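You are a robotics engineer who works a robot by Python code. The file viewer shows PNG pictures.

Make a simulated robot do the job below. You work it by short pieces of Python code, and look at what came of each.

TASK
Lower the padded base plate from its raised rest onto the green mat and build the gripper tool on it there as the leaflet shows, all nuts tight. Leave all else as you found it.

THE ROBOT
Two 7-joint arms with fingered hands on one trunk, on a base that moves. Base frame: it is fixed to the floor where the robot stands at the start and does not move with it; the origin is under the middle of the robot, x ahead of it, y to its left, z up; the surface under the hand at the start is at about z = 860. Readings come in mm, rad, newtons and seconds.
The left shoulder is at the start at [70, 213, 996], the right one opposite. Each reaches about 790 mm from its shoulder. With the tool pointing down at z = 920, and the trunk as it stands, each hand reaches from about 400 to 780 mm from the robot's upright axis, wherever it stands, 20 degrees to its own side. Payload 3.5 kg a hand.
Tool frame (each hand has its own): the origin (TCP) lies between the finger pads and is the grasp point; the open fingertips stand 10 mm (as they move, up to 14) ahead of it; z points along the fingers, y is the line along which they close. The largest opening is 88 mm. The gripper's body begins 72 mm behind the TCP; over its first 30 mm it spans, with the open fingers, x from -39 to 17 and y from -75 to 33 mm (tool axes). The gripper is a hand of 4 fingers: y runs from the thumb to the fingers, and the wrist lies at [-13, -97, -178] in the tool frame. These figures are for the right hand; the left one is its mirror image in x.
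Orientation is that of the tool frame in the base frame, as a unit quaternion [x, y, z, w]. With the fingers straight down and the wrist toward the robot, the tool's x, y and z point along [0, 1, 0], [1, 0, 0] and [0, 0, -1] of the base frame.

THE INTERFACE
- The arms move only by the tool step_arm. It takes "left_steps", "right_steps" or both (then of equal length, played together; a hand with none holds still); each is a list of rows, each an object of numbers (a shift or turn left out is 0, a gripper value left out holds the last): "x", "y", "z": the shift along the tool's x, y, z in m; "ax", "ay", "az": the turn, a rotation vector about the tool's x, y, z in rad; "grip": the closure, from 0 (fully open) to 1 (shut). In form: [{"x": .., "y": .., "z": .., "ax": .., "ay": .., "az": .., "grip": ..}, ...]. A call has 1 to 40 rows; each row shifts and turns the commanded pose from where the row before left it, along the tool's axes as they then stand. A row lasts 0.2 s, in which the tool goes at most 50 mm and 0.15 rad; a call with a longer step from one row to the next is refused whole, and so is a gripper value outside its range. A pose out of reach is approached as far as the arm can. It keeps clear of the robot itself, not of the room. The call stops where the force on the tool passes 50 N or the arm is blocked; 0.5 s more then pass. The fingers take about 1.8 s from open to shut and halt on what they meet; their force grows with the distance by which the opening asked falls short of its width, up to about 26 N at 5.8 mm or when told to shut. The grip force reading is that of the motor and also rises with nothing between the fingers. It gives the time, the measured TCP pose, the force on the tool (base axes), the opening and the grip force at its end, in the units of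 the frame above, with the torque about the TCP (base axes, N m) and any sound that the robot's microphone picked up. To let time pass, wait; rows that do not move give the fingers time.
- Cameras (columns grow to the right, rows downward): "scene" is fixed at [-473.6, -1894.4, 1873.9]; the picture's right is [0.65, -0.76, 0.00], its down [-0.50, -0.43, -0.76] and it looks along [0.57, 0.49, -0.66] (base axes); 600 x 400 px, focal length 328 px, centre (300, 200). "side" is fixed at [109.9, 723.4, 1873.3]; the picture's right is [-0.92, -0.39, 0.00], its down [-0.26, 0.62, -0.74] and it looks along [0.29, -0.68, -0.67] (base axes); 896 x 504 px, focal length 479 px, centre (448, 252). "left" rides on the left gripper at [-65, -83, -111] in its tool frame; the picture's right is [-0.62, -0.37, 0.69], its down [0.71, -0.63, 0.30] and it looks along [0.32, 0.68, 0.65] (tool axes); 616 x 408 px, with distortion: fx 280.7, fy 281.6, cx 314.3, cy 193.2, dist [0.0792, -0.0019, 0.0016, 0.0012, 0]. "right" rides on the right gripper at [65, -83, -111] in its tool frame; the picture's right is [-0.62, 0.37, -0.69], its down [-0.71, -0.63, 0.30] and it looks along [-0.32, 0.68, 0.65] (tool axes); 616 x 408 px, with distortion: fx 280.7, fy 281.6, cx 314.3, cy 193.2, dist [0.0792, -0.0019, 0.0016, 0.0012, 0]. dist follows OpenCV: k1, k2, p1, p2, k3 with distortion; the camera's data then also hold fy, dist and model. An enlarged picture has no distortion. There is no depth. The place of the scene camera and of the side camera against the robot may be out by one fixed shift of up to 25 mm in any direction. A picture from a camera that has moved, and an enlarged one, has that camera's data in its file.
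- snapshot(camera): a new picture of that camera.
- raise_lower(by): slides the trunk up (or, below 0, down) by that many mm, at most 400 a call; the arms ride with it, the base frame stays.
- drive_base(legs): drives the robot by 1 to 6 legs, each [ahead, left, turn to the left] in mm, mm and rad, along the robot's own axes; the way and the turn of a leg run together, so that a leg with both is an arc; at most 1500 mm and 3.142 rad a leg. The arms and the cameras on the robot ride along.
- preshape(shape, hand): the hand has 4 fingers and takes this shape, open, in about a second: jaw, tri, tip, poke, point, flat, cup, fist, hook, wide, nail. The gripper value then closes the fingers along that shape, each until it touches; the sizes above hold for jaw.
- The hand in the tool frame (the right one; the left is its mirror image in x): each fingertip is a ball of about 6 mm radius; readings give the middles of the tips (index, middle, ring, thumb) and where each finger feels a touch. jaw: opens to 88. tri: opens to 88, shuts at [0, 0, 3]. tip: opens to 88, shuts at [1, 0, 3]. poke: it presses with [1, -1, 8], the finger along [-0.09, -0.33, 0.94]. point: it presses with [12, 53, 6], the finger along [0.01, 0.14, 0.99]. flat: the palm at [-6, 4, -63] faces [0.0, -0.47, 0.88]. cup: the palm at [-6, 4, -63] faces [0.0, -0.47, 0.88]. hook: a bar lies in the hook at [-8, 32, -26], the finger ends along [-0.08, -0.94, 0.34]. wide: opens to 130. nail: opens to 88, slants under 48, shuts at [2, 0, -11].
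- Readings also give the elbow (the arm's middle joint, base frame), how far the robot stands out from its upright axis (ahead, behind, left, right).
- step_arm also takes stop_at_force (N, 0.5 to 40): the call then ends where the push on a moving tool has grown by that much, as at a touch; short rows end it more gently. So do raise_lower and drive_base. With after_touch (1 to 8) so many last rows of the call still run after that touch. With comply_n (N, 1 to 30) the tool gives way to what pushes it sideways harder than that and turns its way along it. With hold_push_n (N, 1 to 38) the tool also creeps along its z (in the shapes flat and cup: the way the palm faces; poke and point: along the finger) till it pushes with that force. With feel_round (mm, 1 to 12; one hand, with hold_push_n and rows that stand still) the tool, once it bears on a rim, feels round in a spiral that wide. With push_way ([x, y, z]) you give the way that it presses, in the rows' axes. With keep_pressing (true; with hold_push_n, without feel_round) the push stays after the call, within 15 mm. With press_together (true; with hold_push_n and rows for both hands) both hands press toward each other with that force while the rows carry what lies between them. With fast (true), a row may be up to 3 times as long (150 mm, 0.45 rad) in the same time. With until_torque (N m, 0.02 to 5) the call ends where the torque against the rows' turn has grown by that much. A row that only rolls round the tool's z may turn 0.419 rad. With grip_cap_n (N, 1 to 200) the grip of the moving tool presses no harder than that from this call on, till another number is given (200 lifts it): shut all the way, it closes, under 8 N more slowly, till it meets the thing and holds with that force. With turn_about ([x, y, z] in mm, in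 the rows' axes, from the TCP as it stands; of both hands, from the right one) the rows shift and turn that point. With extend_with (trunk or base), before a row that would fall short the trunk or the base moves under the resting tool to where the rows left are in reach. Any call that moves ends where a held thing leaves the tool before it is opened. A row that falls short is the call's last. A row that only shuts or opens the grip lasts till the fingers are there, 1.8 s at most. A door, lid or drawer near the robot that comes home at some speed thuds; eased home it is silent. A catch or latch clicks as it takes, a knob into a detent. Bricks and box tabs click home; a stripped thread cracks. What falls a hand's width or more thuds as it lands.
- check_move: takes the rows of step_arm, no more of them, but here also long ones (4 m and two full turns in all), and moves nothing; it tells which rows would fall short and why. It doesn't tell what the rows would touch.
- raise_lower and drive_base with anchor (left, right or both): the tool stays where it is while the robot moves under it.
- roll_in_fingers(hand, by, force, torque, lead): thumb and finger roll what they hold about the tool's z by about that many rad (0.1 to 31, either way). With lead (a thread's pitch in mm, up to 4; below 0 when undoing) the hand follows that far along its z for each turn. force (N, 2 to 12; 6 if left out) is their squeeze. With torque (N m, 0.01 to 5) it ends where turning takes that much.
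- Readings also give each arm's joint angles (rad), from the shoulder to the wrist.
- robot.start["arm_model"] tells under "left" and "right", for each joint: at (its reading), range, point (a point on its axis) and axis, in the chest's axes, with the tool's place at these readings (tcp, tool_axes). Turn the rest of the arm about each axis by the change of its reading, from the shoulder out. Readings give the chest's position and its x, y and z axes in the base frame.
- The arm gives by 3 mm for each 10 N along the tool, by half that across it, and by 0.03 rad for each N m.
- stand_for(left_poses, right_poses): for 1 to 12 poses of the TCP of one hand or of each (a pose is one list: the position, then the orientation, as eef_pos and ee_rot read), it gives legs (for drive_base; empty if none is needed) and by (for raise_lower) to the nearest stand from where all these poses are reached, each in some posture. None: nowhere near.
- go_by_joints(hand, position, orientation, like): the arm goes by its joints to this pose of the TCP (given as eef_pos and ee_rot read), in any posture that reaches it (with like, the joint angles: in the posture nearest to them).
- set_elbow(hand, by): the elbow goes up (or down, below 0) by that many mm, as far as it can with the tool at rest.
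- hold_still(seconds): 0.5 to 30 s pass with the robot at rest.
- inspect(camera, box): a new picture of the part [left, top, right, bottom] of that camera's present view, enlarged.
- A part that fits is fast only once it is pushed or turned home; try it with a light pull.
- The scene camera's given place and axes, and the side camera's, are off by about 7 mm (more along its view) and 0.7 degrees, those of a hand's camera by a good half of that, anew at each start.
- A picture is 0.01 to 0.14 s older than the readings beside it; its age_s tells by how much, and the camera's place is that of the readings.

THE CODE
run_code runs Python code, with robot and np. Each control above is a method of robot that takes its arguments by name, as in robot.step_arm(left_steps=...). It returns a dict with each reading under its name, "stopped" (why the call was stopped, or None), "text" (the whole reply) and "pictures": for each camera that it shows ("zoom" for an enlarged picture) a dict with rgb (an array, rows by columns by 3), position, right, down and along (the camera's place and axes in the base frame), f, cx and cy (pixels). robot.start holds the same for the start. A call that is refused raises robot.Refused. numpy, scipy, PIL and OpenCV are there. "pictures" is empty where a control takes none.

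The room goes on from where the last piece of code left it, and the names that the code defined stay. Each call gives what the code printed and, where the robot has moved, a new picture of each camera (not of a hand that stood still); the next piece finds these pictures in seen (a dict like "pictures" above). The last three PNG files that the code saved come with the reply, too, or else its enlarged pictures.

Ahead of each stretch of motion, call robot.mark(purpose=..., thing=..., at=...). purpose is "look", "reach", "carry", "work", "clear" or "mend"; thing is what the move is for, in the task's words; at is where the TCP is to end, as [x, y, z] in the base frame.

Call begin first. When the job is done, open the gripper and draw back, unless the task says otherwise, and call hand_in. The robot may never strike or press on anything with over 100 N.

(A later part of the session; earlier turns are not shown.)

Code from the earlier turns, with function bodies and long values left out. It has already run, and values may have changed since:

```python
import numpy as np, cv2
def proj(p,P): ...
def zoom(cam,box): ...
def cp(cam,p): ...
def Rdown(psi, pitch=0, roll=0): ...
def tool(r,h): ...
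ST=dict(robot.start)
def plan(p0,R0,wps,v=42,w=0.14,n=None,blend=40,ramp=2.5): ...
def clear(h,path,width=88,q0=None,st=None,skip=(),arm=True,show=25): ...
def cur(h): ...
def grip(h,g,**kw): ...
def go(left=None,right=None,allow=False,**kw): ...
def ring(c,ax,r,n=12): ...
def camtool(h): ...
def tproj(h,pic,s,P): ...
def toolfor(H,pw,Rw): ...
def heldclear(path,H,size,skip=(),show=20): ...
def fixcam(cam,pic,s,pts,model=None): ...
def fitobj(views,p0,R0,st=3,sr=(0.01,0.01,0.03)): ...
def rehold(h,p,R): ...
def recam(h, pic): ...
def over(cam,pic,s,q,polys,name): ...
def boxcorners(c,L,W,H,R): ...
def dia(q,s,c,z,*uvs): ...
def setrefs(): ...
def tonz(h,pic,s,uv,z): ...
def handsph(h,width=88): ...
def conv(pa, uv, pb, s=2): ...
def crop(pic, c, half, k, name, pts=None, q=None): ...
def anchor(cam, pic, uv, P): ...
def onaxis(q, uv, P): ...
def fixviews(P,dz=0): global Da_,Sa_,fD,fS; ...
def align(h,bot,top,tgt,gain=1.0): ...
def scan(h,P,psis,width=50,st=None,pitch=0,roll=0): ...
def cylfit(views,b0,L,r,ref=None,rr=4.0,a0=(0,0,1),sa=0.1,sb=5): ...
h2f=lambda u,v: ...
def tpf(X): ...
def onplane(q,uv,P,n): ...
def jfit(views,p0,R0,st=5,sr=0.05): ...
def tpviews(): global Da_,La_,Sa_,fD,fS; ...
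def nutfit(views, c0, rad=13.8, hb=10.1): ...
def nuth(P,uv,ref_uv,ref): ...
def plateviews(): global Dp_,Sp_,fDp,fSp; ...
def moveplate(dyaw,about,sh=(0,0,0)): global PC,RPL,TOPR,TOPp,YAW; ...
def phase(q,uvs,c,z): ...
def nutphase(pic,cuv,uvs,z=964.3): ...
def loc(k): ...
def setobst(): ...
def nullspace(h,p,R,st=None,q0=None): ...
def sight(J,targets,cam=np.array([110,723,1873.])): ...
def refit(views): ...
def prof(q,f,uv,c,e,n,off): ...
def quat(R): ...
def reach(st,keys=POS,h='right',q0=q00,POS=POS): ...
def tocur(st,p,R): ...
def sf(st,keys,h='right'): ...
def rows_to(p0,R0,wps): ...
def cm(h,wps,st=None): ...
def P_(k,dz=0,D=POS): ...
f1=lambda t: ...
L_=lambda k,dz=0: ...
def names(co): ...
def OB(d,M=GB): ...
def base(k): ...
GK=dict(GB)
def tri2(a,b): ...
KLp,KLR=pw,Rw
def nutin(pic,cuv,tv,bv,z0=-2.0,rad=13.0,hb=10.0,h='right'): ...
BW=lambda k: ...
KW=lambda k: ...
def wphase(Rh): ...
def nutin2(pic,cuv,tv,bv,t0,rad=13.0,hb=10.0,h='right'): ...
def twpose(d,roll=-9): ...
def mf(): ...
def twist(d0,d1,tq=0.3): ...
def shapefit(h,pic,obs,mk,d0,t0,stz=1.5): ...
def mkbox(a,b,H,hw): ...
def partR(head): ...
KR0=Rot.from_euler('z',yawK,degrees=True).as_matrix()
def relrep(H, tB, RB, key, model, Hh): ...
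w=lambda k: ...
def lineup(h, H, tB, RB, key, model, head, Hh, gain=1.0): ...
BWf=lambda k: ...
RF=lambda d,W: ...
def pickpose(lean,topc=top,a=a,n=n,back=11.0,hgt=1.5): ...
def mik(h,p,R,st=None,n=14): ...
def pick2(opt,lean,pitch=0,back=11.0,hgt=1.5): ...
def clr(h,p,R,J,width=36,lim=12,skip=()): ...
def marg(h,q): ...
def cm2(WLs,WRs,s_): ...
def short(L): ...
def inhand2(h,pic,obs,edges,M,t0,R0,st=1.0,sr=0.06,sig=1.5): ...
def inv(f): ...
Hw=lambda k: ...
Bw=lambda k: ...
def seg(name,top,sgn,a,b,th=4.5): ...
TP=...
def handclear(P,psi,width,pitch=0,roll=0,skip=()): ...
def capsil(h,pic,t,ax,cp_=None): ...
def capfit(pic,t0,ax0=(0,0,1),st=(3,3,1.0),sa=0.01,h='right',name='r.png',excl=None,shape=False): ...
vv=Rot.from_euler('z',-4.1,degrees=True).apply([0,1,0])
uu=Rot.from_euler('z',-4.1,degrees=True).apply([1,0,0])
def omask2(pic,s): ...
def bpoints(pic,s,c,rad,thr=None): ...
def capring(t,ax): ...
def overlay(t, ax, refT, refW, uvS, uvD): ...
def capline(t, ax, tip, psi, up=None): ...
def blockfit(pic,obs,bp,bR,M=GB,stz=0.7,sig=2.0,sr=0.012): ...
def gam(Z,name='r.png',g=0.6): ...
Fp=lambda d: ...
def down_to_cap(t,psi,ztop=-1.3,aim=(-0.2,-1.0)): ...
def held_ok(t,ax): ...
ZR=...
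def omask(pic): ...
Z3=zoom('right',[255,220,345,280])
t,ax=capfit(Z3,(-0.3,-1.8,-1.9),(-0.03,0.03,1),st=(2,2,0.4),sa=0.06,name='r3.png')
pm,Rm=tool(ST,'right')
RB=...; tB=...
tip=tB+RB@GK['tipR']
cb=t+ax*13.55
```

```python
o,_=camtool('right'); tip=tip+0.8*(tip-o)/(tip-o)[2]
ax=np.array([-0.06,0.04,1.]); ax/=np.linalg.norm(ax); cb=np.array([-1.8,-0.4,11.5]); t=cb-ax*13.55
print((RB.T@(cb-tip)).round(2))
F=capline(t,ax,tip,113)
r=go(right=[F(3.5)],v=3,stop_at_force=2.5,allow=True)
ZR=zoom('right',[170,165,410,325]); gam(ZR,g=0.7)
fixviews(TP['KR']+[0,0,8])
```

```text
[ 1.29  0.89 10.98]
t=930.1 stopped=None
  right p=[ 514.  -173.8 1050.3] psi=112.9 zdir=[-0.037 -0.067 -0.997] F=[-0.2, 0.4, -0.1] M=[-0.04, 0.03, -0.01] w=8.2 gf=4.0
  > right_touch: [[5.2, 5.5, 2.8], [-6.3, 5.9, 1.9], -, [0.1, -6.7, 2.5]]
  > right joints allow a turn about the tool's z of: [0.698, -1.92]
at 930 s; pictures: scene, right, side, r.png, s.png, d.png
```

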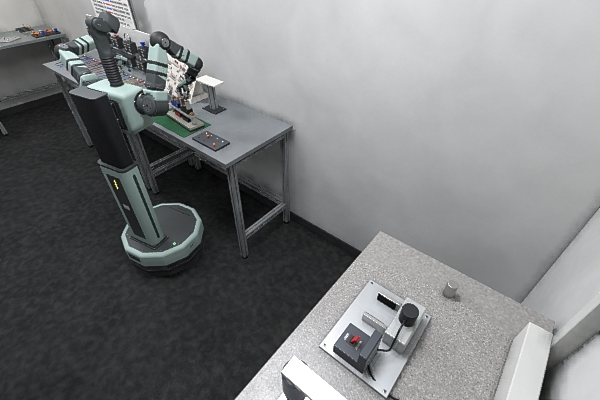

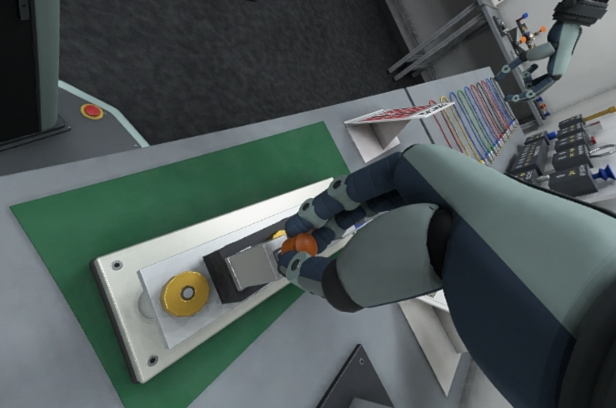

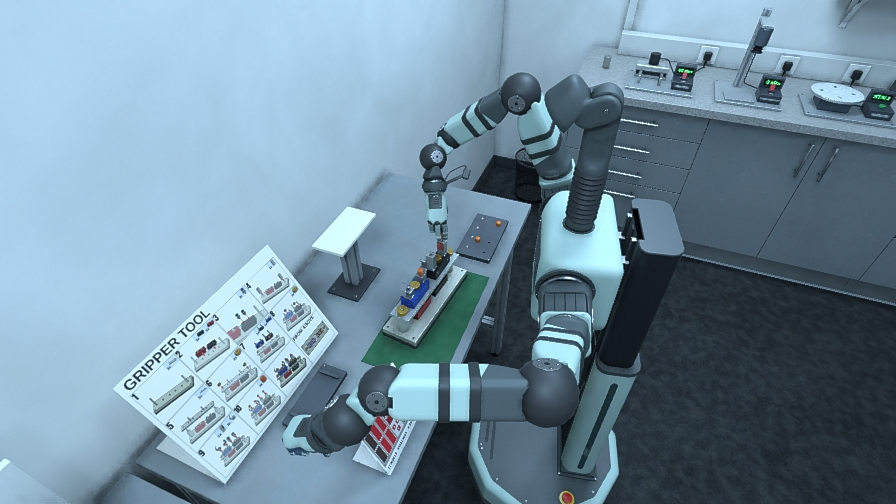

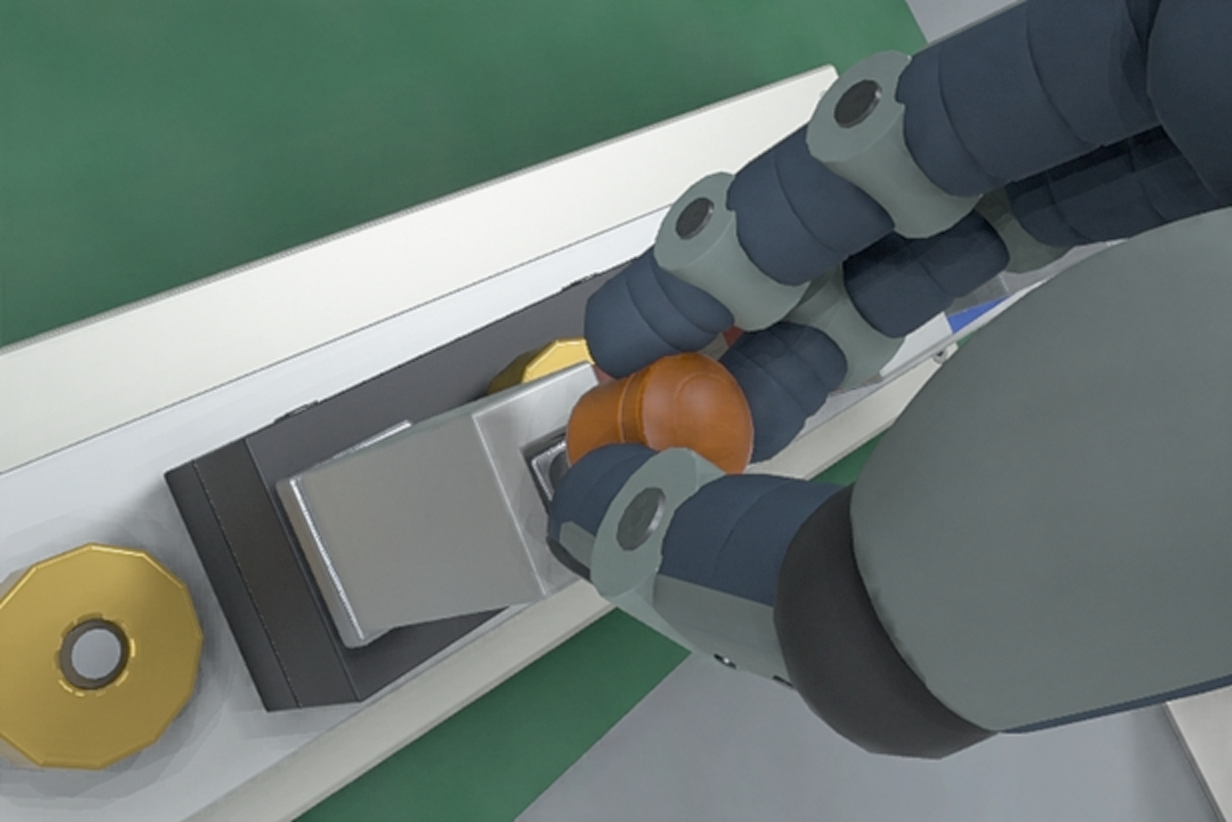

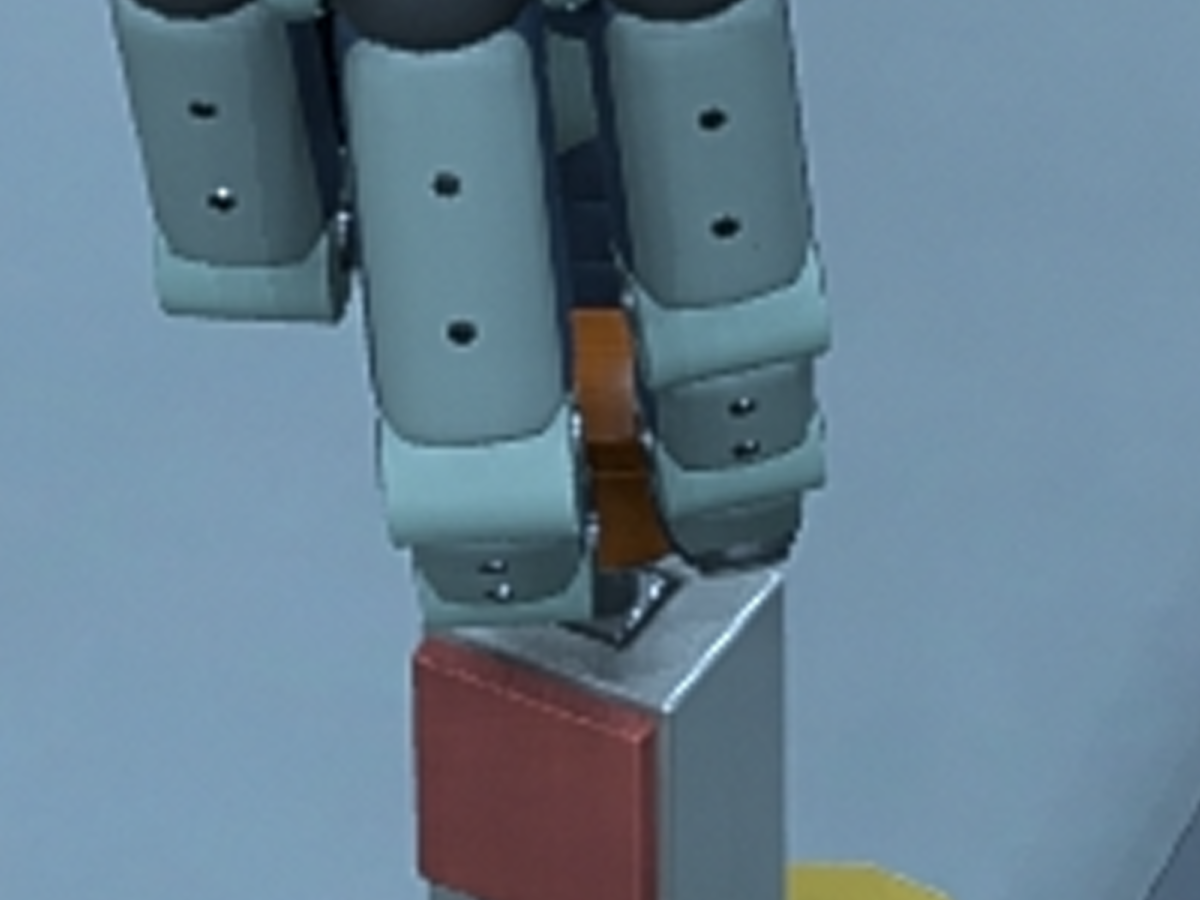

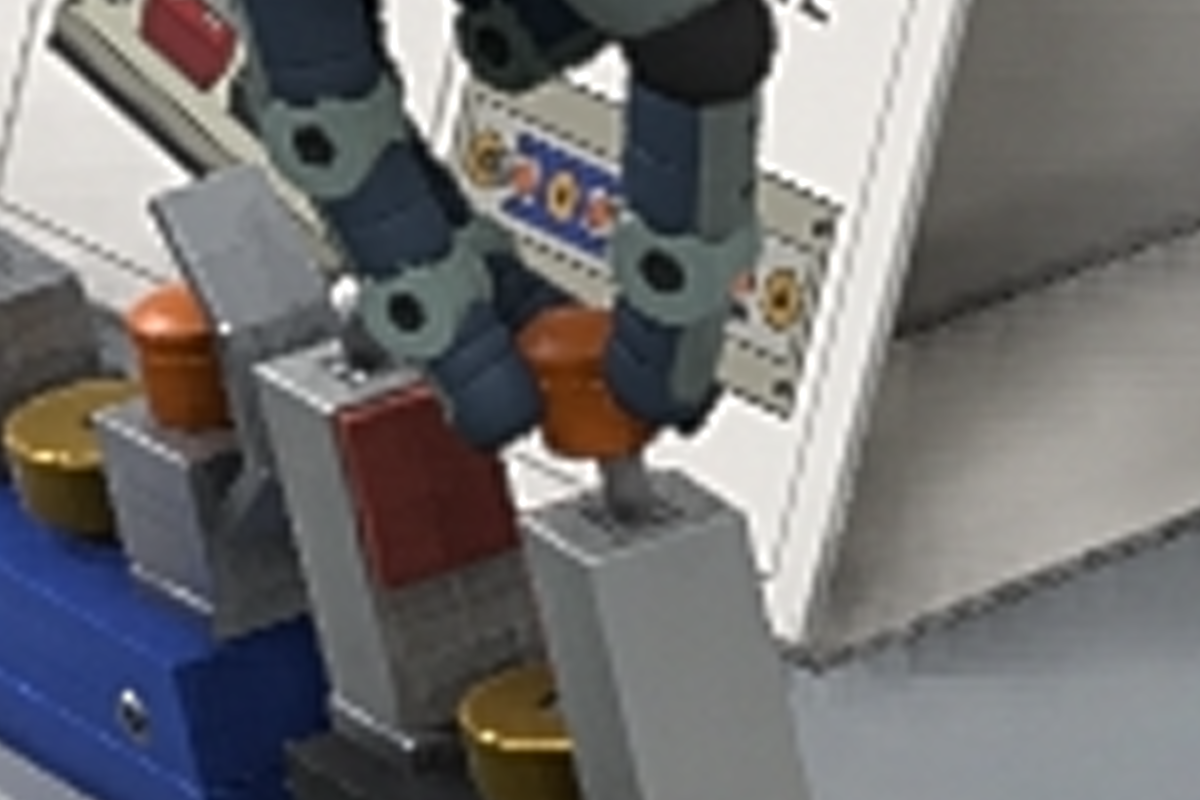

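```python
Z3=zoom('right',[255,220,345,280])
t,ax=capfit(Z3,t,ax,st=(2,2,0.3),sa=0.04,name='r3.png')
pm,Rm=tool(ST,'right')
tB,RB=blockfit(ZR,dict(tNR=(246,438),bNR=(164,474),tFR=(360,701),bFR=(267,711)),KLp-[0,0,1.4],KR0,M=GK,stz=0.5)
tip=tB+RB@GK['tipR']; cb=t+ax*13.55
print('tip (tool)',tip.round(2),'cap bottom',cb.round(2),'rel in block axes',(RB.T@(cb-tip)).round(2),'tip world',pm+Rm@tip)
overlay(t,ax,tip,pm+Rm@tip,(601,518),(621,454))
```

```text
cap top [-0.7  -0.13 -2.36] axis [-0.098  0.045  0.994] rms 1.33 sd [0.17 0.23 0.18] [0.5 0.9] 
block shift (world) [ 0.9 -1.3 -0.1] rot [ 0.2  0.1 -0.2] res px [-1. -1.  0. -1.  0.  1.  1.  1.]
tip (tool) [-3.28 -0.28 15.13] cap bottom [-2.02  0.47 11.11] rel in block axes [-1.33  0.38  4.05] tip world [ 516.56053372 -173.80398336 1035.03277931]
at 930 s; pictures: r3.png, so.png, do.png
```

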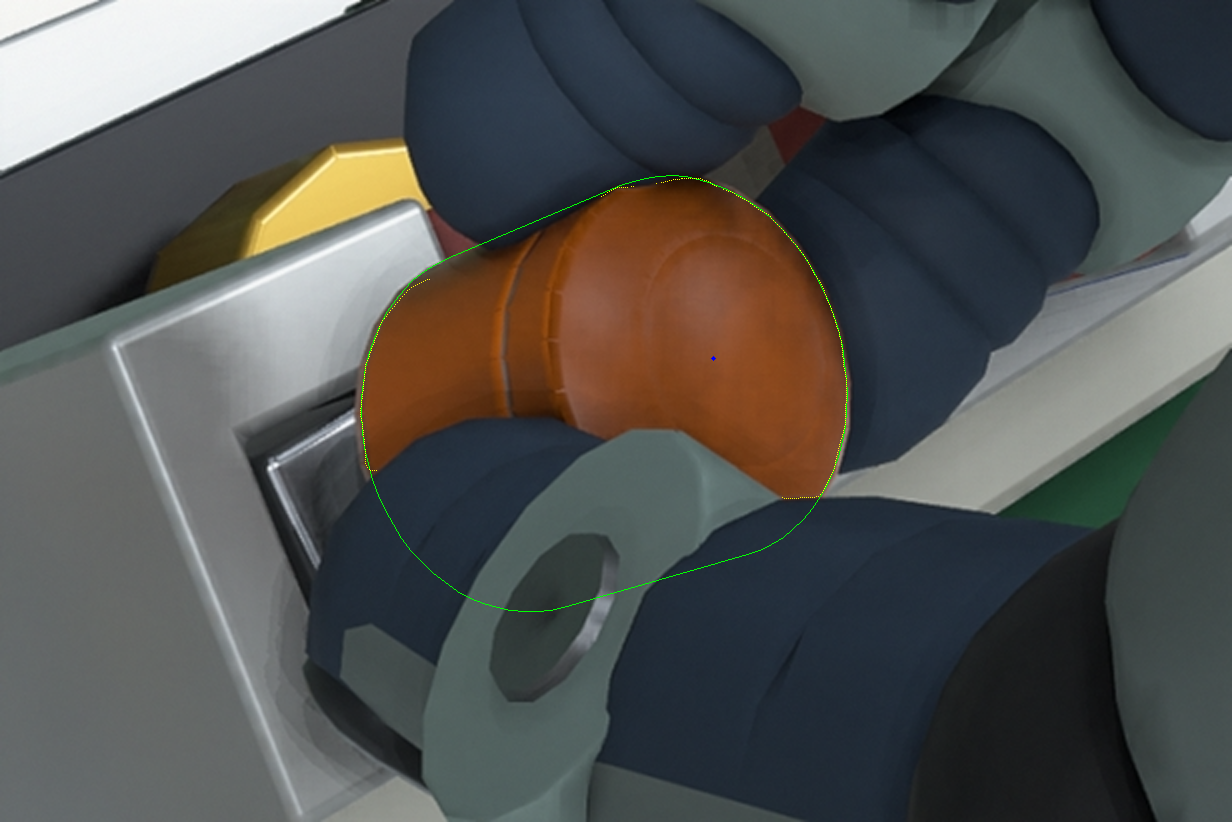

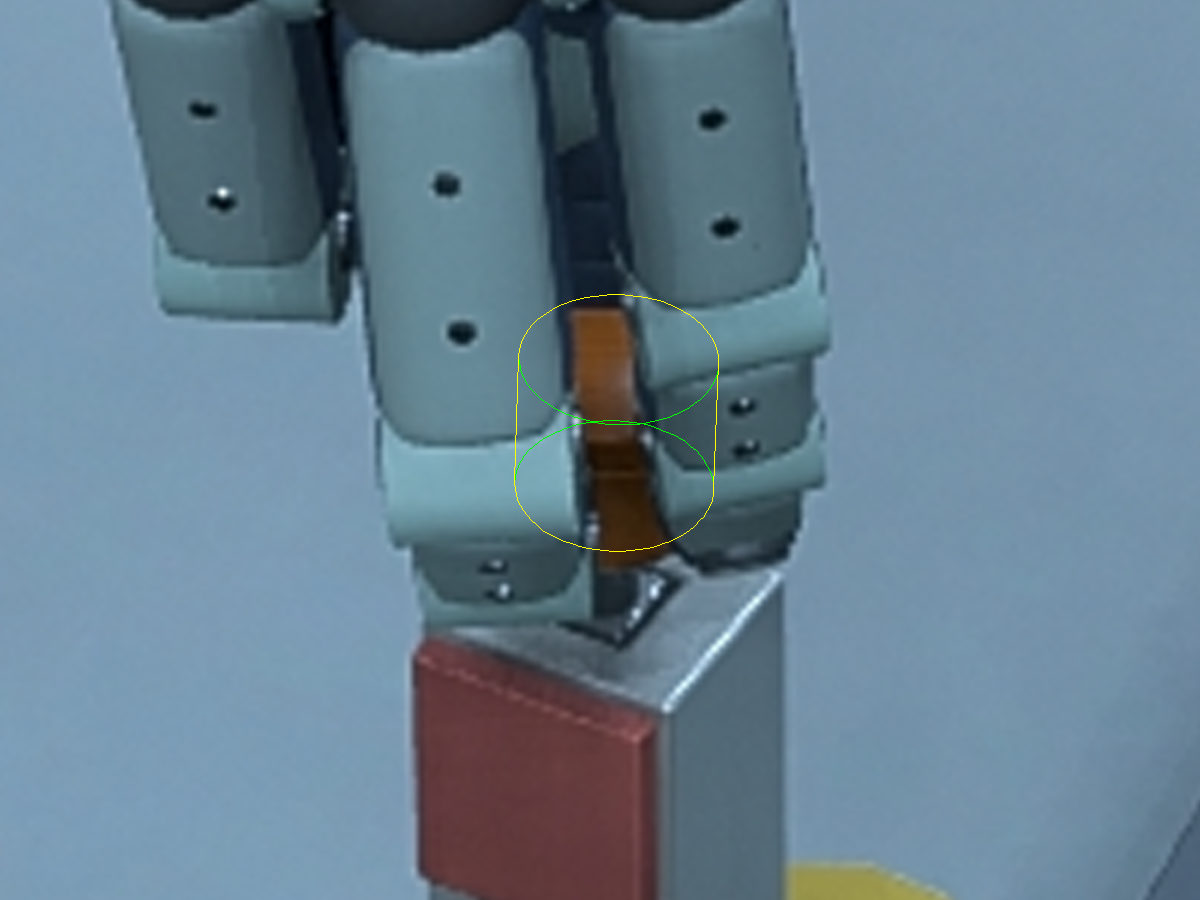

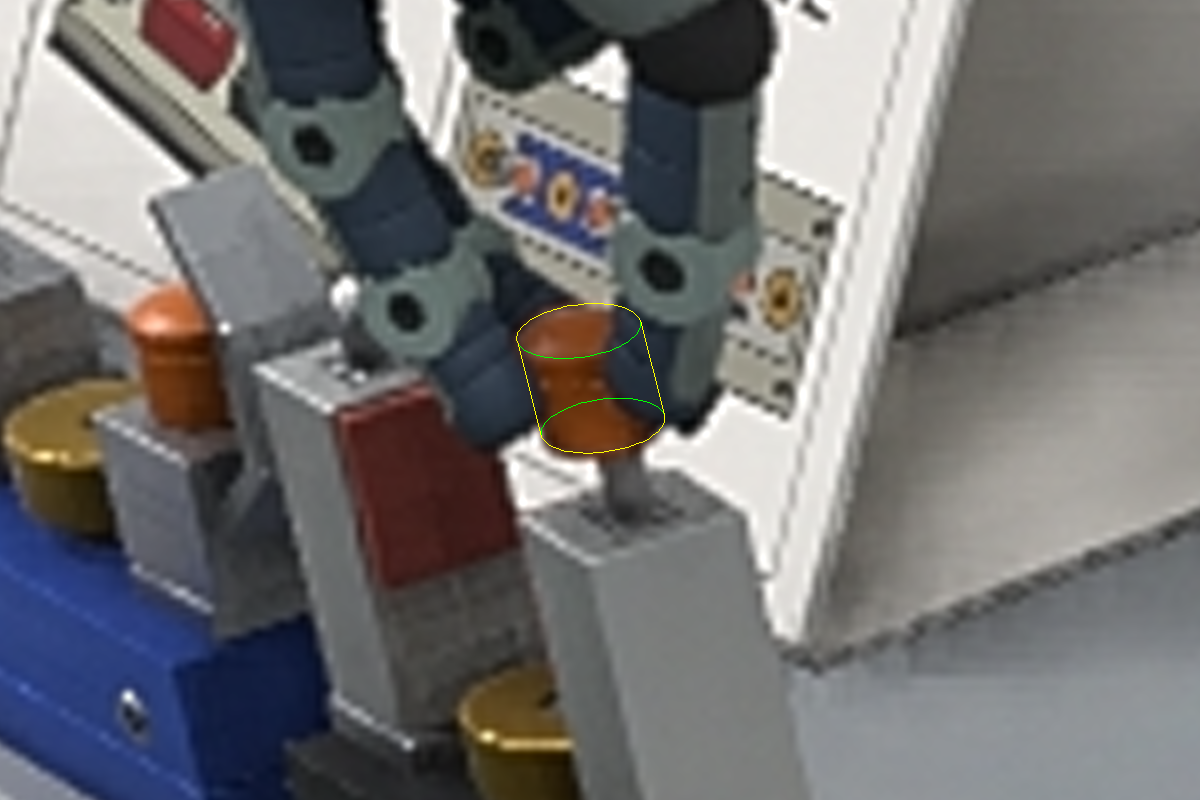

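```python
p,R=cur('right'); z0=ST['right_eef_pos'][2]
pc=p+uu*1.2-vv*0.9
robot.mark(purpose='work',thing='push the second orange cap onto the post',at=[float(x) for x in pc-[0,0,12]])
r=go(right=[(pc-[0,0,1],R),(pc-[0,0,10],R)],v=1.8,blend=1,stop_at_force=2.5,allow=True)
print('went down',z0-ST['right_eef_pos'][2])
ZR=zoom('right',[200,190,350,290]); gam(ZR,g=0.7)
fixviews(TP['KR']+[0,0,8])
```

```text
t=931.8 stopped=stopped in row 6 (right hand): the force on the tool changed by as much as was asked; the commanded pose now lies on the row's line, as far along as the tool got
  right p=[ 516.5 -176.4 1046.9] psi=112.9 zdir=[-0.037 -0.067 -0.997] F=[0.5, -0.4, 0.5] M=[0.0, 0.01, 0.02] w=4.5 gf=4.0
  > right_touch: [[5.1, 3.7, 3.1], [-5.3, 6.4, 7.1], -, [0.4, -7.2, 1.7]]
  > right joints allow a turn about the tool's z of: [0.698, -1.92]
  > stopped in row 6 (right hand): the force on the tool changed by as much as was asked; the commanded pose now lies on the row's line, as far along as the tool got
  est reset [ 0.9 -2.5  4.8]
went down 3.3999999999998636
at 932 s; pictures: scene, right, side, r.png, s.png, d.png
```

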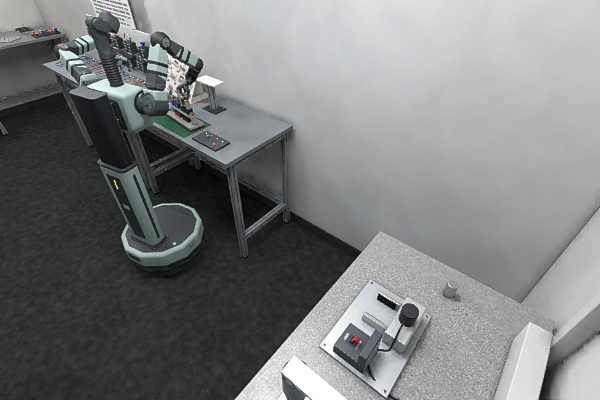

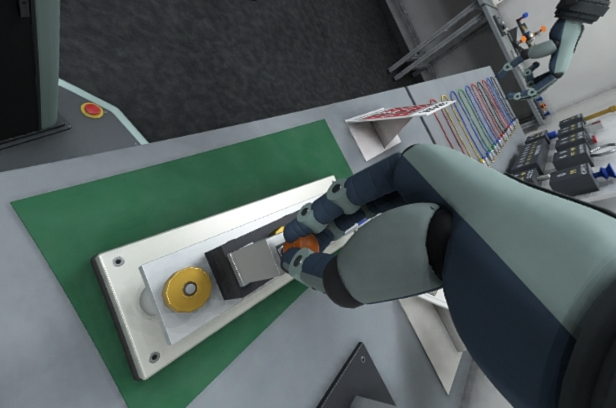

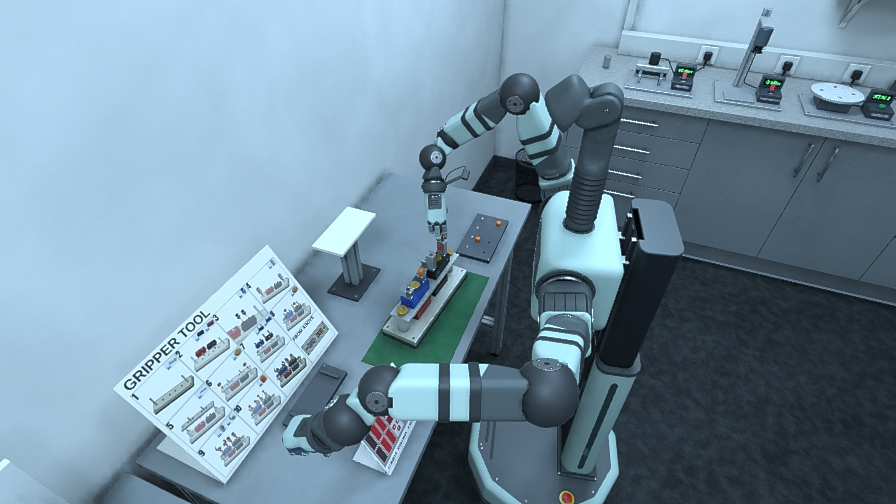

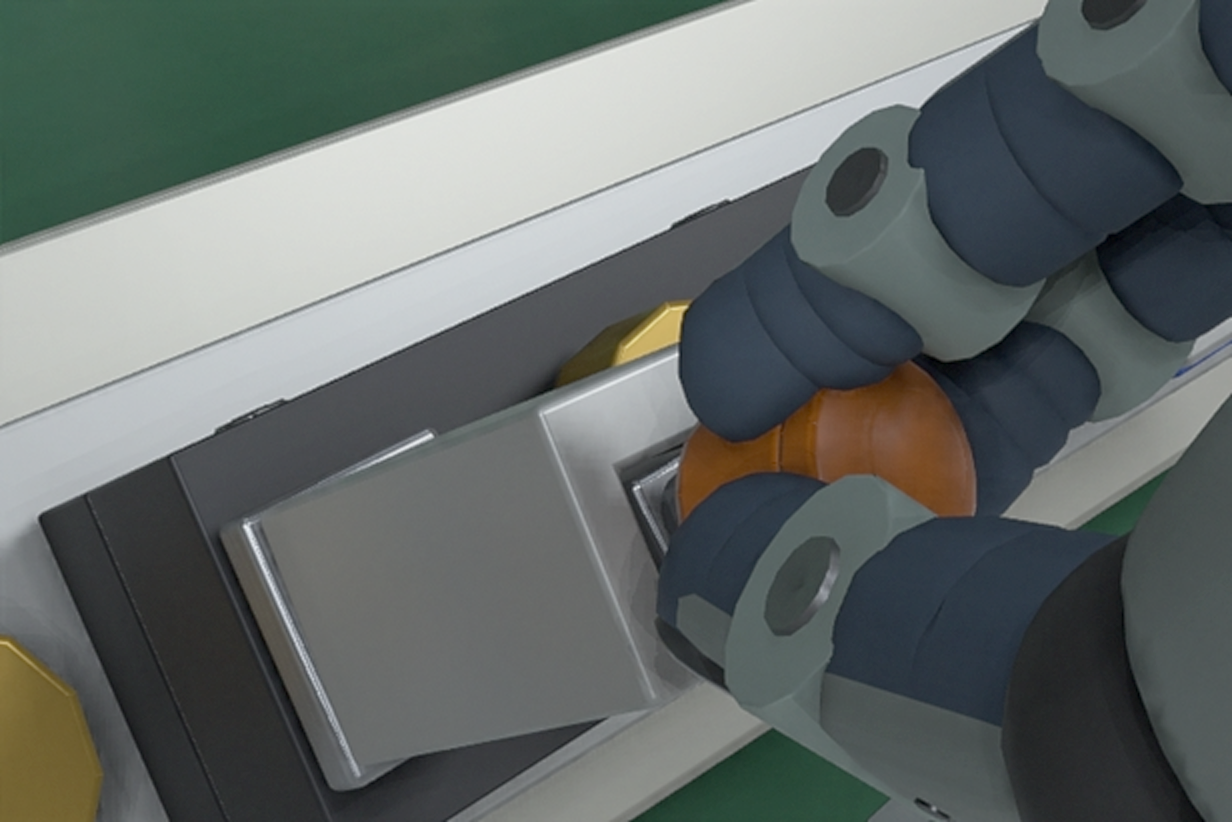

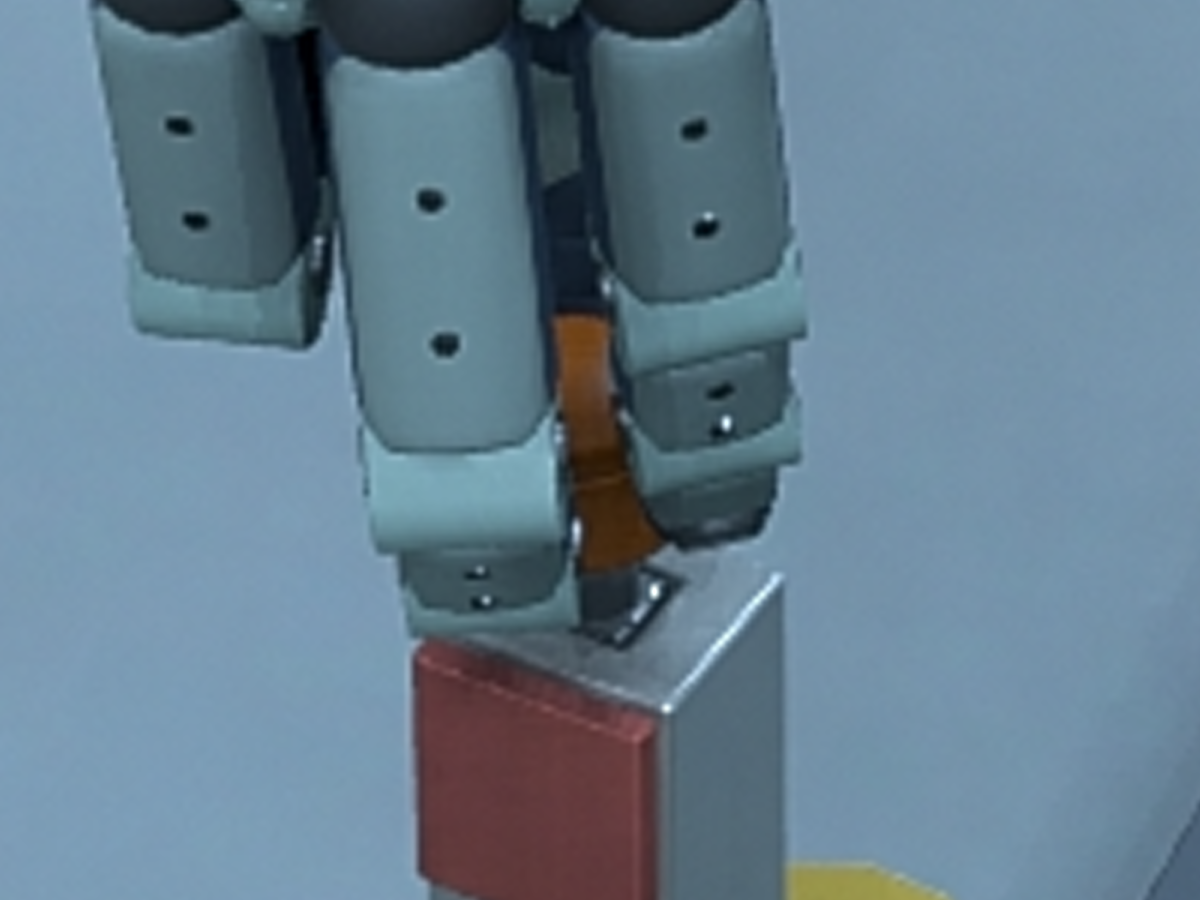

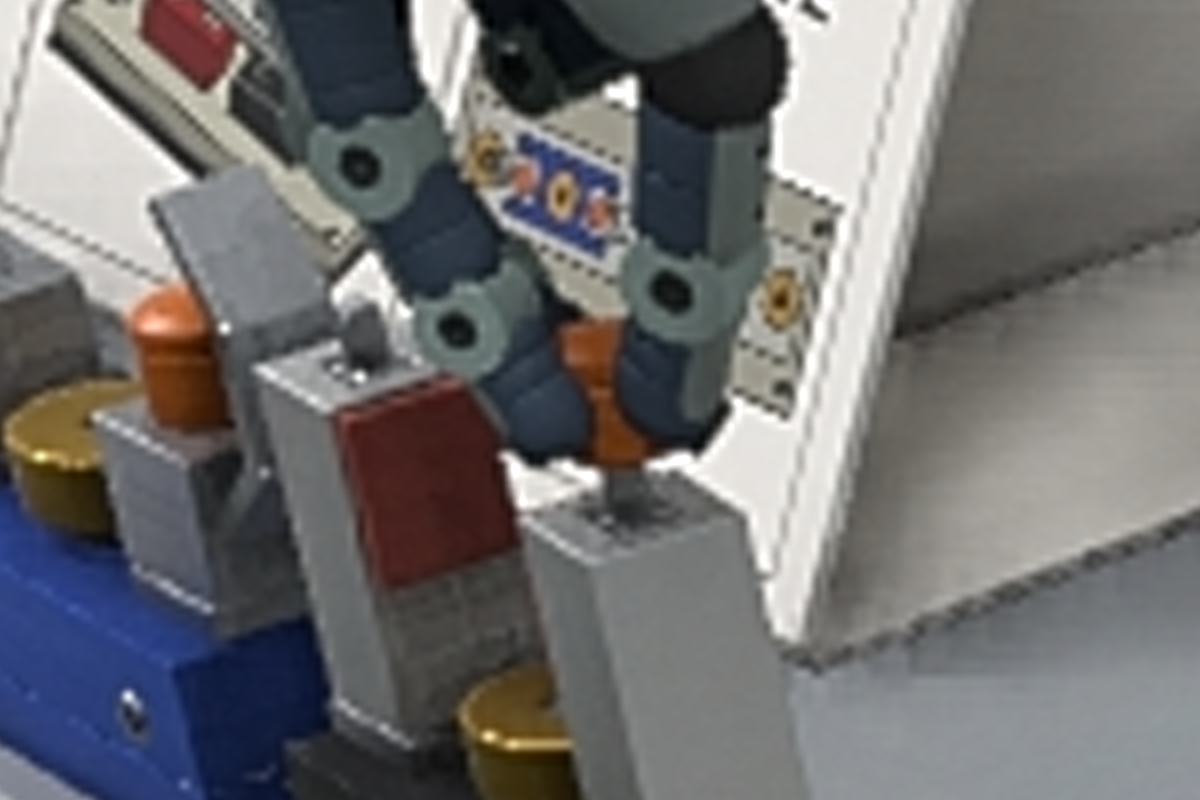

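```python
print(ST['right_fingertips'])
ZR=zoom('right',[170,165,410,325]); gam(ZR,'r.png',g=0.7)
Z3=zoom('right',[255,220,345,280])
t2,ax2=capfit(Z3,t+[-0.3,0.8,-0.5],ax,st=(2,2,0.8),sa=0.08,name='r3.png')
uv=proj(cp('side',seen['side']),TP['KR']+[0,0,5]); Zs=zoom('side',[uv[0]-16,uv[1]-9,uv[0]+16,uv[1]+9])
```

```text
[[7.2, 4.4, 2.8], [-7.4, 9.4, 3.0], [-20.4, -4.4, -52.5], [-0.2, -8.7, 2.0]]
cap top [-1.05  0.22 -3.51] axis [-0.087  0.01   0.996] rms 1.6 sd [0.22 0.3  0.18] [0.9 1.6]
at 932 s; pictures: r.png, r3.png
```

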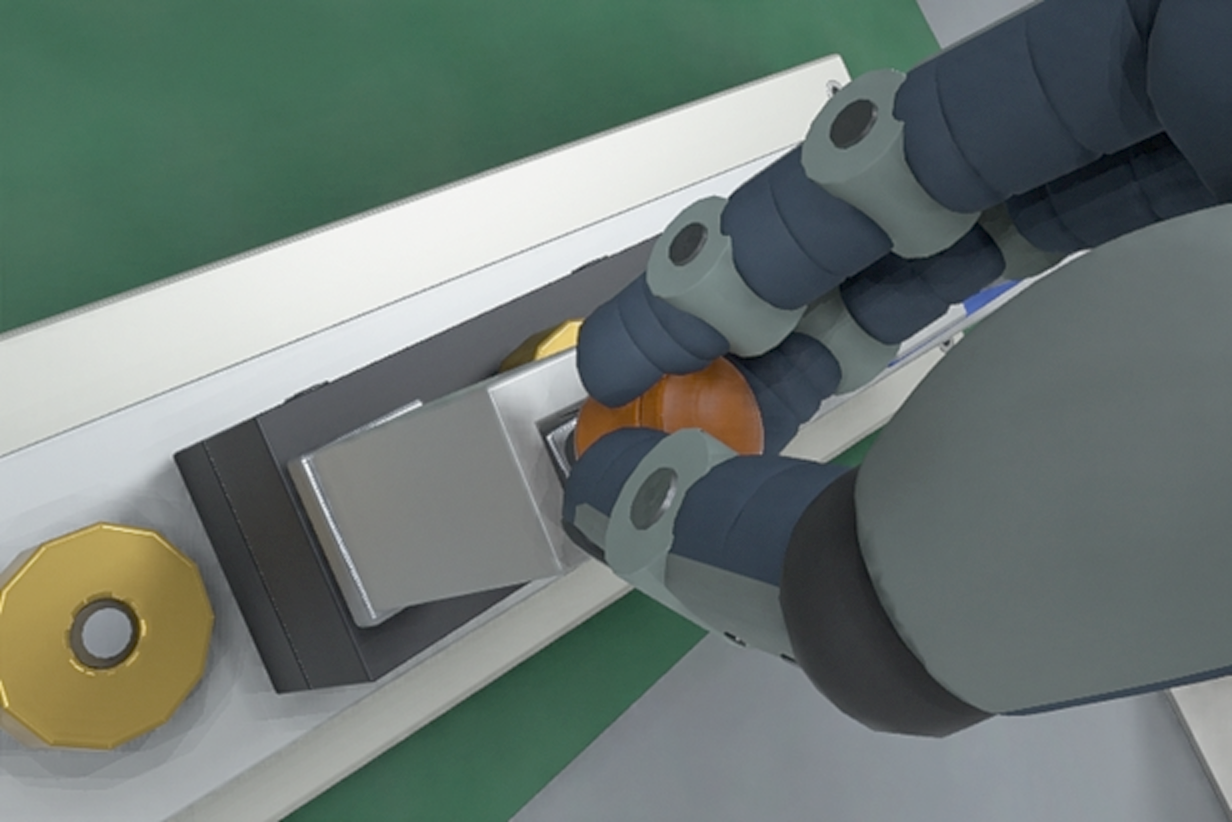

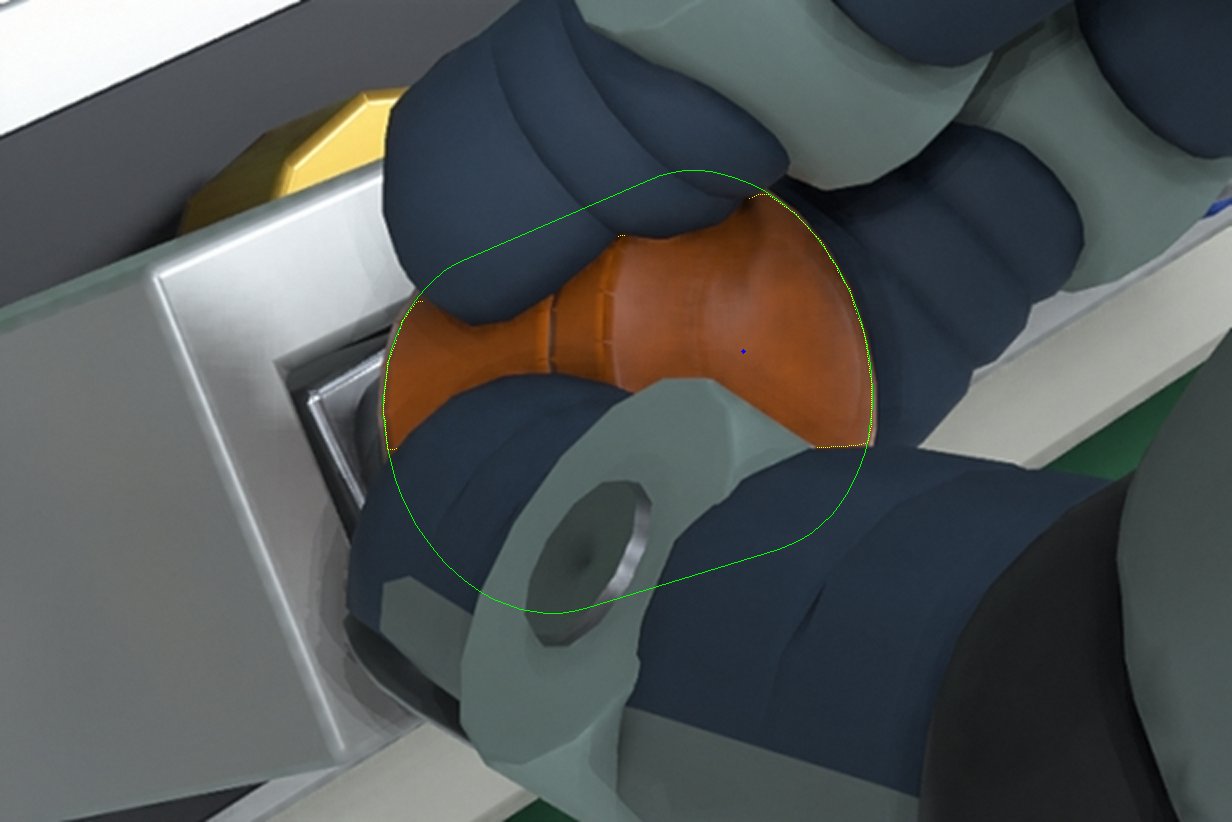

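```python
t,ax=t2,ax2
pm,Rm=tool(ST,'right')
tB,RB=blockfit(ZR,dict(tNR=(257,419),bNR=(173,455),tFR=(373,680),bFR=(279,691)),KLp-[0,0,1.4],KR0,M=GK,stz=0.5)
tip=tB+RB@GK['tipR']; cb=t+ax*13.55
print('tip (tool)',tip.round(2),'cap bottom',cb.round(2),'rel in block axes',(RB.T@(cb-tip)).round(2),'tip world',pm+Rm@tip)
fixviews(TP['KR']+[0,0,8]); overlay(t,ax,tip,pm+Rm@tip,(601,518),(621,454))
```

```text
block shift (world) [ 1.2 -2.6 -0.3] rot [-0.1  0.1 -0.7] res px [-1. -2.  1. -1.  0.  2.  0.  2.]
tip (tool) [-1.91  1.24 12.02] cap bottom [-2.23  0.35  9.99] rel in block axes [ 0.74 -0.51  2.05] tip world [ 517.32495977 -175.3275604  1034.74302037]
at 932 s; pictures: d.png, so.png, do.png
```

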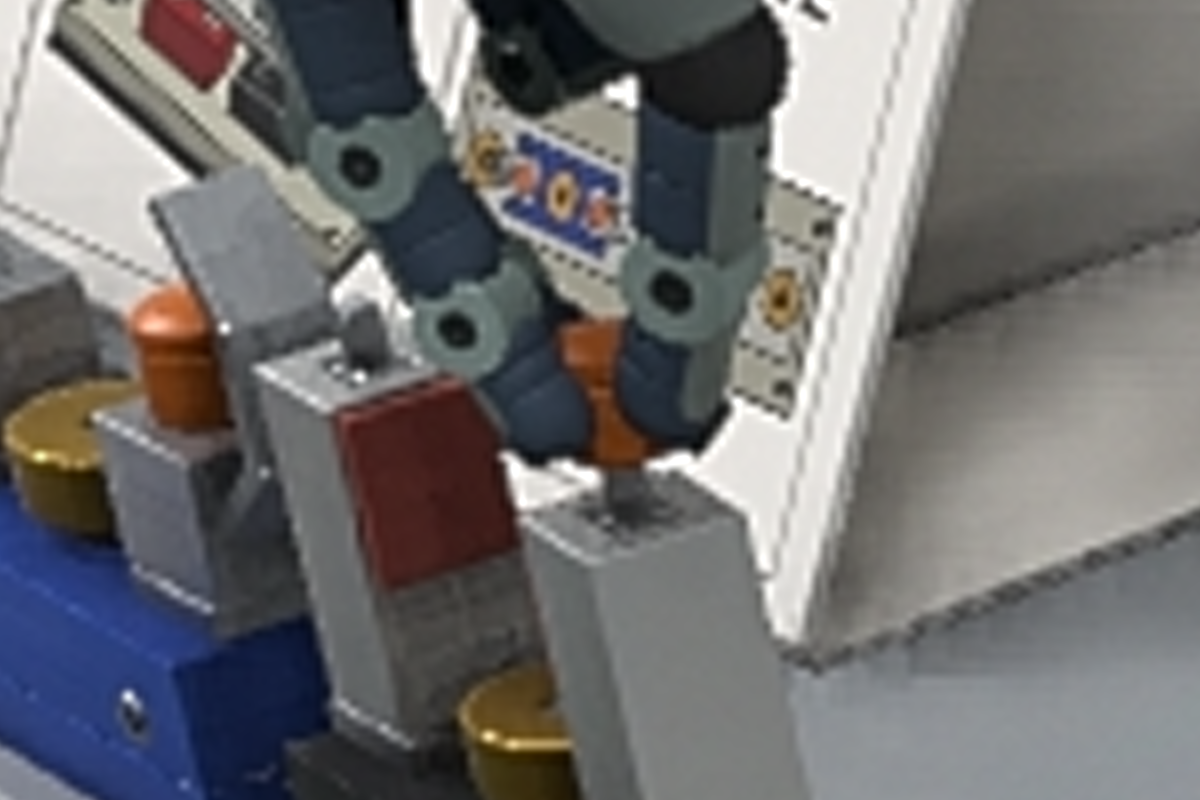

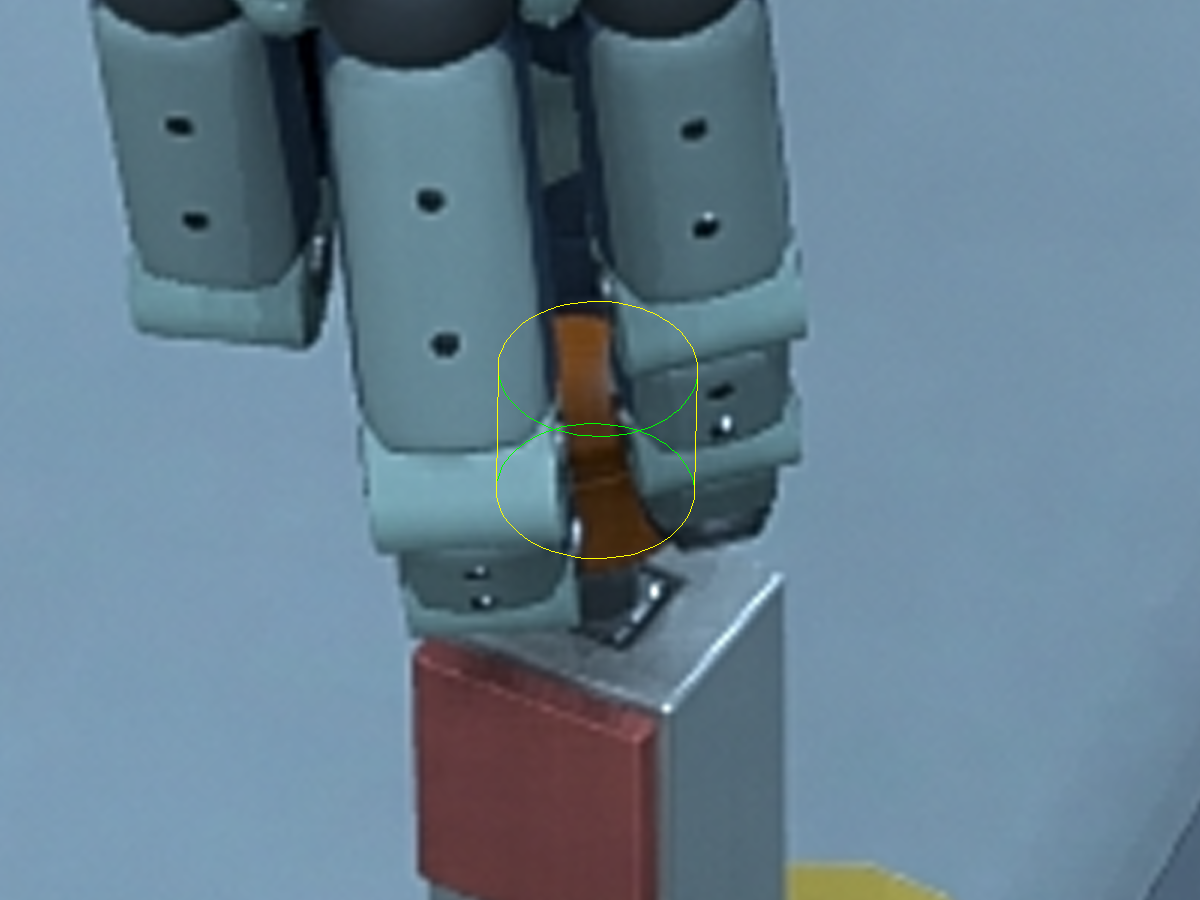

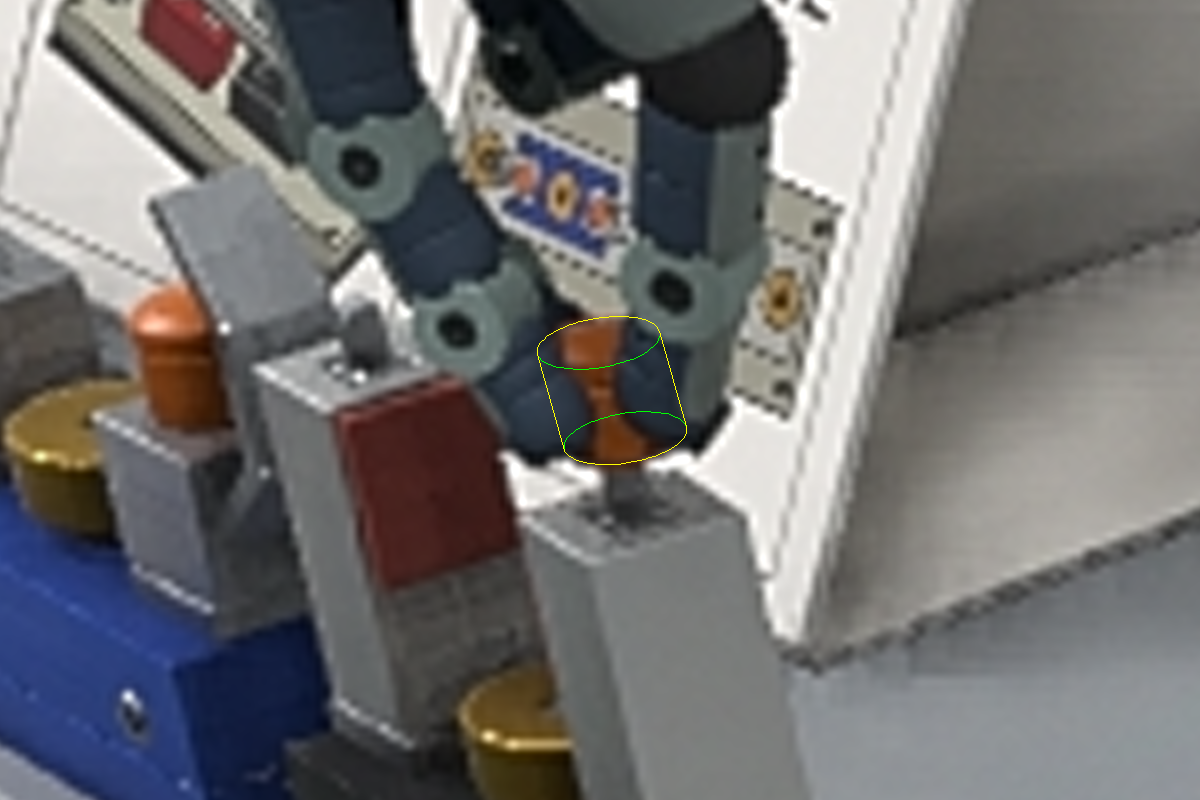

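```python
p,R=cur('right'); z0=ST['right_eef_pos'][2]
pc=p-uu*1.05-vv*0.1
r=go(right=[(pc,R),(pc-[0,0,7.5],R)],v=1.3,blend=0.3,stop_at_force=2.2,allow=True)
print('went down',z0-ST['right_eef_pos'][2],ST['right_fingertips'])
ZR=zoom('right',[170,165,410,325]); gam(ZR,g=0.7)
fixviews(TP['KR']+[0,0,8])
```

```text
t=933.2 stopped=stopped in row 5 (right hand): the force on the tool changed by as much as was asked; the commanded pose now lies on the row's line, as far along as the tool got
  right p=[ 515.2 -175.8 1047.3] psi=112.8 zdir=[-0.038 -0.065 -0.997] F=[-0.1, -0.6, 0.6] M=[-0.03, 0.0, 0.0] w=4.0 gf=5.4
  > right_touch: [[6.4, 3.2, 1.9], [-5.9, 5.3, 6.8], -, [0.4, -6.9, 2.1]]
  > right joints allow a turn about the tool's z of: [0.698, -1.92]
  > stopped in row 5 (right hand): the force on the tool changed by as much as was asked; the commanded pose now lies on the row's line, as far along as the tool got
  est reset [-0.2  0.6  7.9]
went down -0.3999999999998636 [[7.7, 3.5, 3.0], [-7.1, 8.7, 2.8], [-21.1, -4.3, -54.5], [-0.2, -8.7, 2.0]]
at 933 s; pictures: scene, side, r.png, s.png, d.png
```

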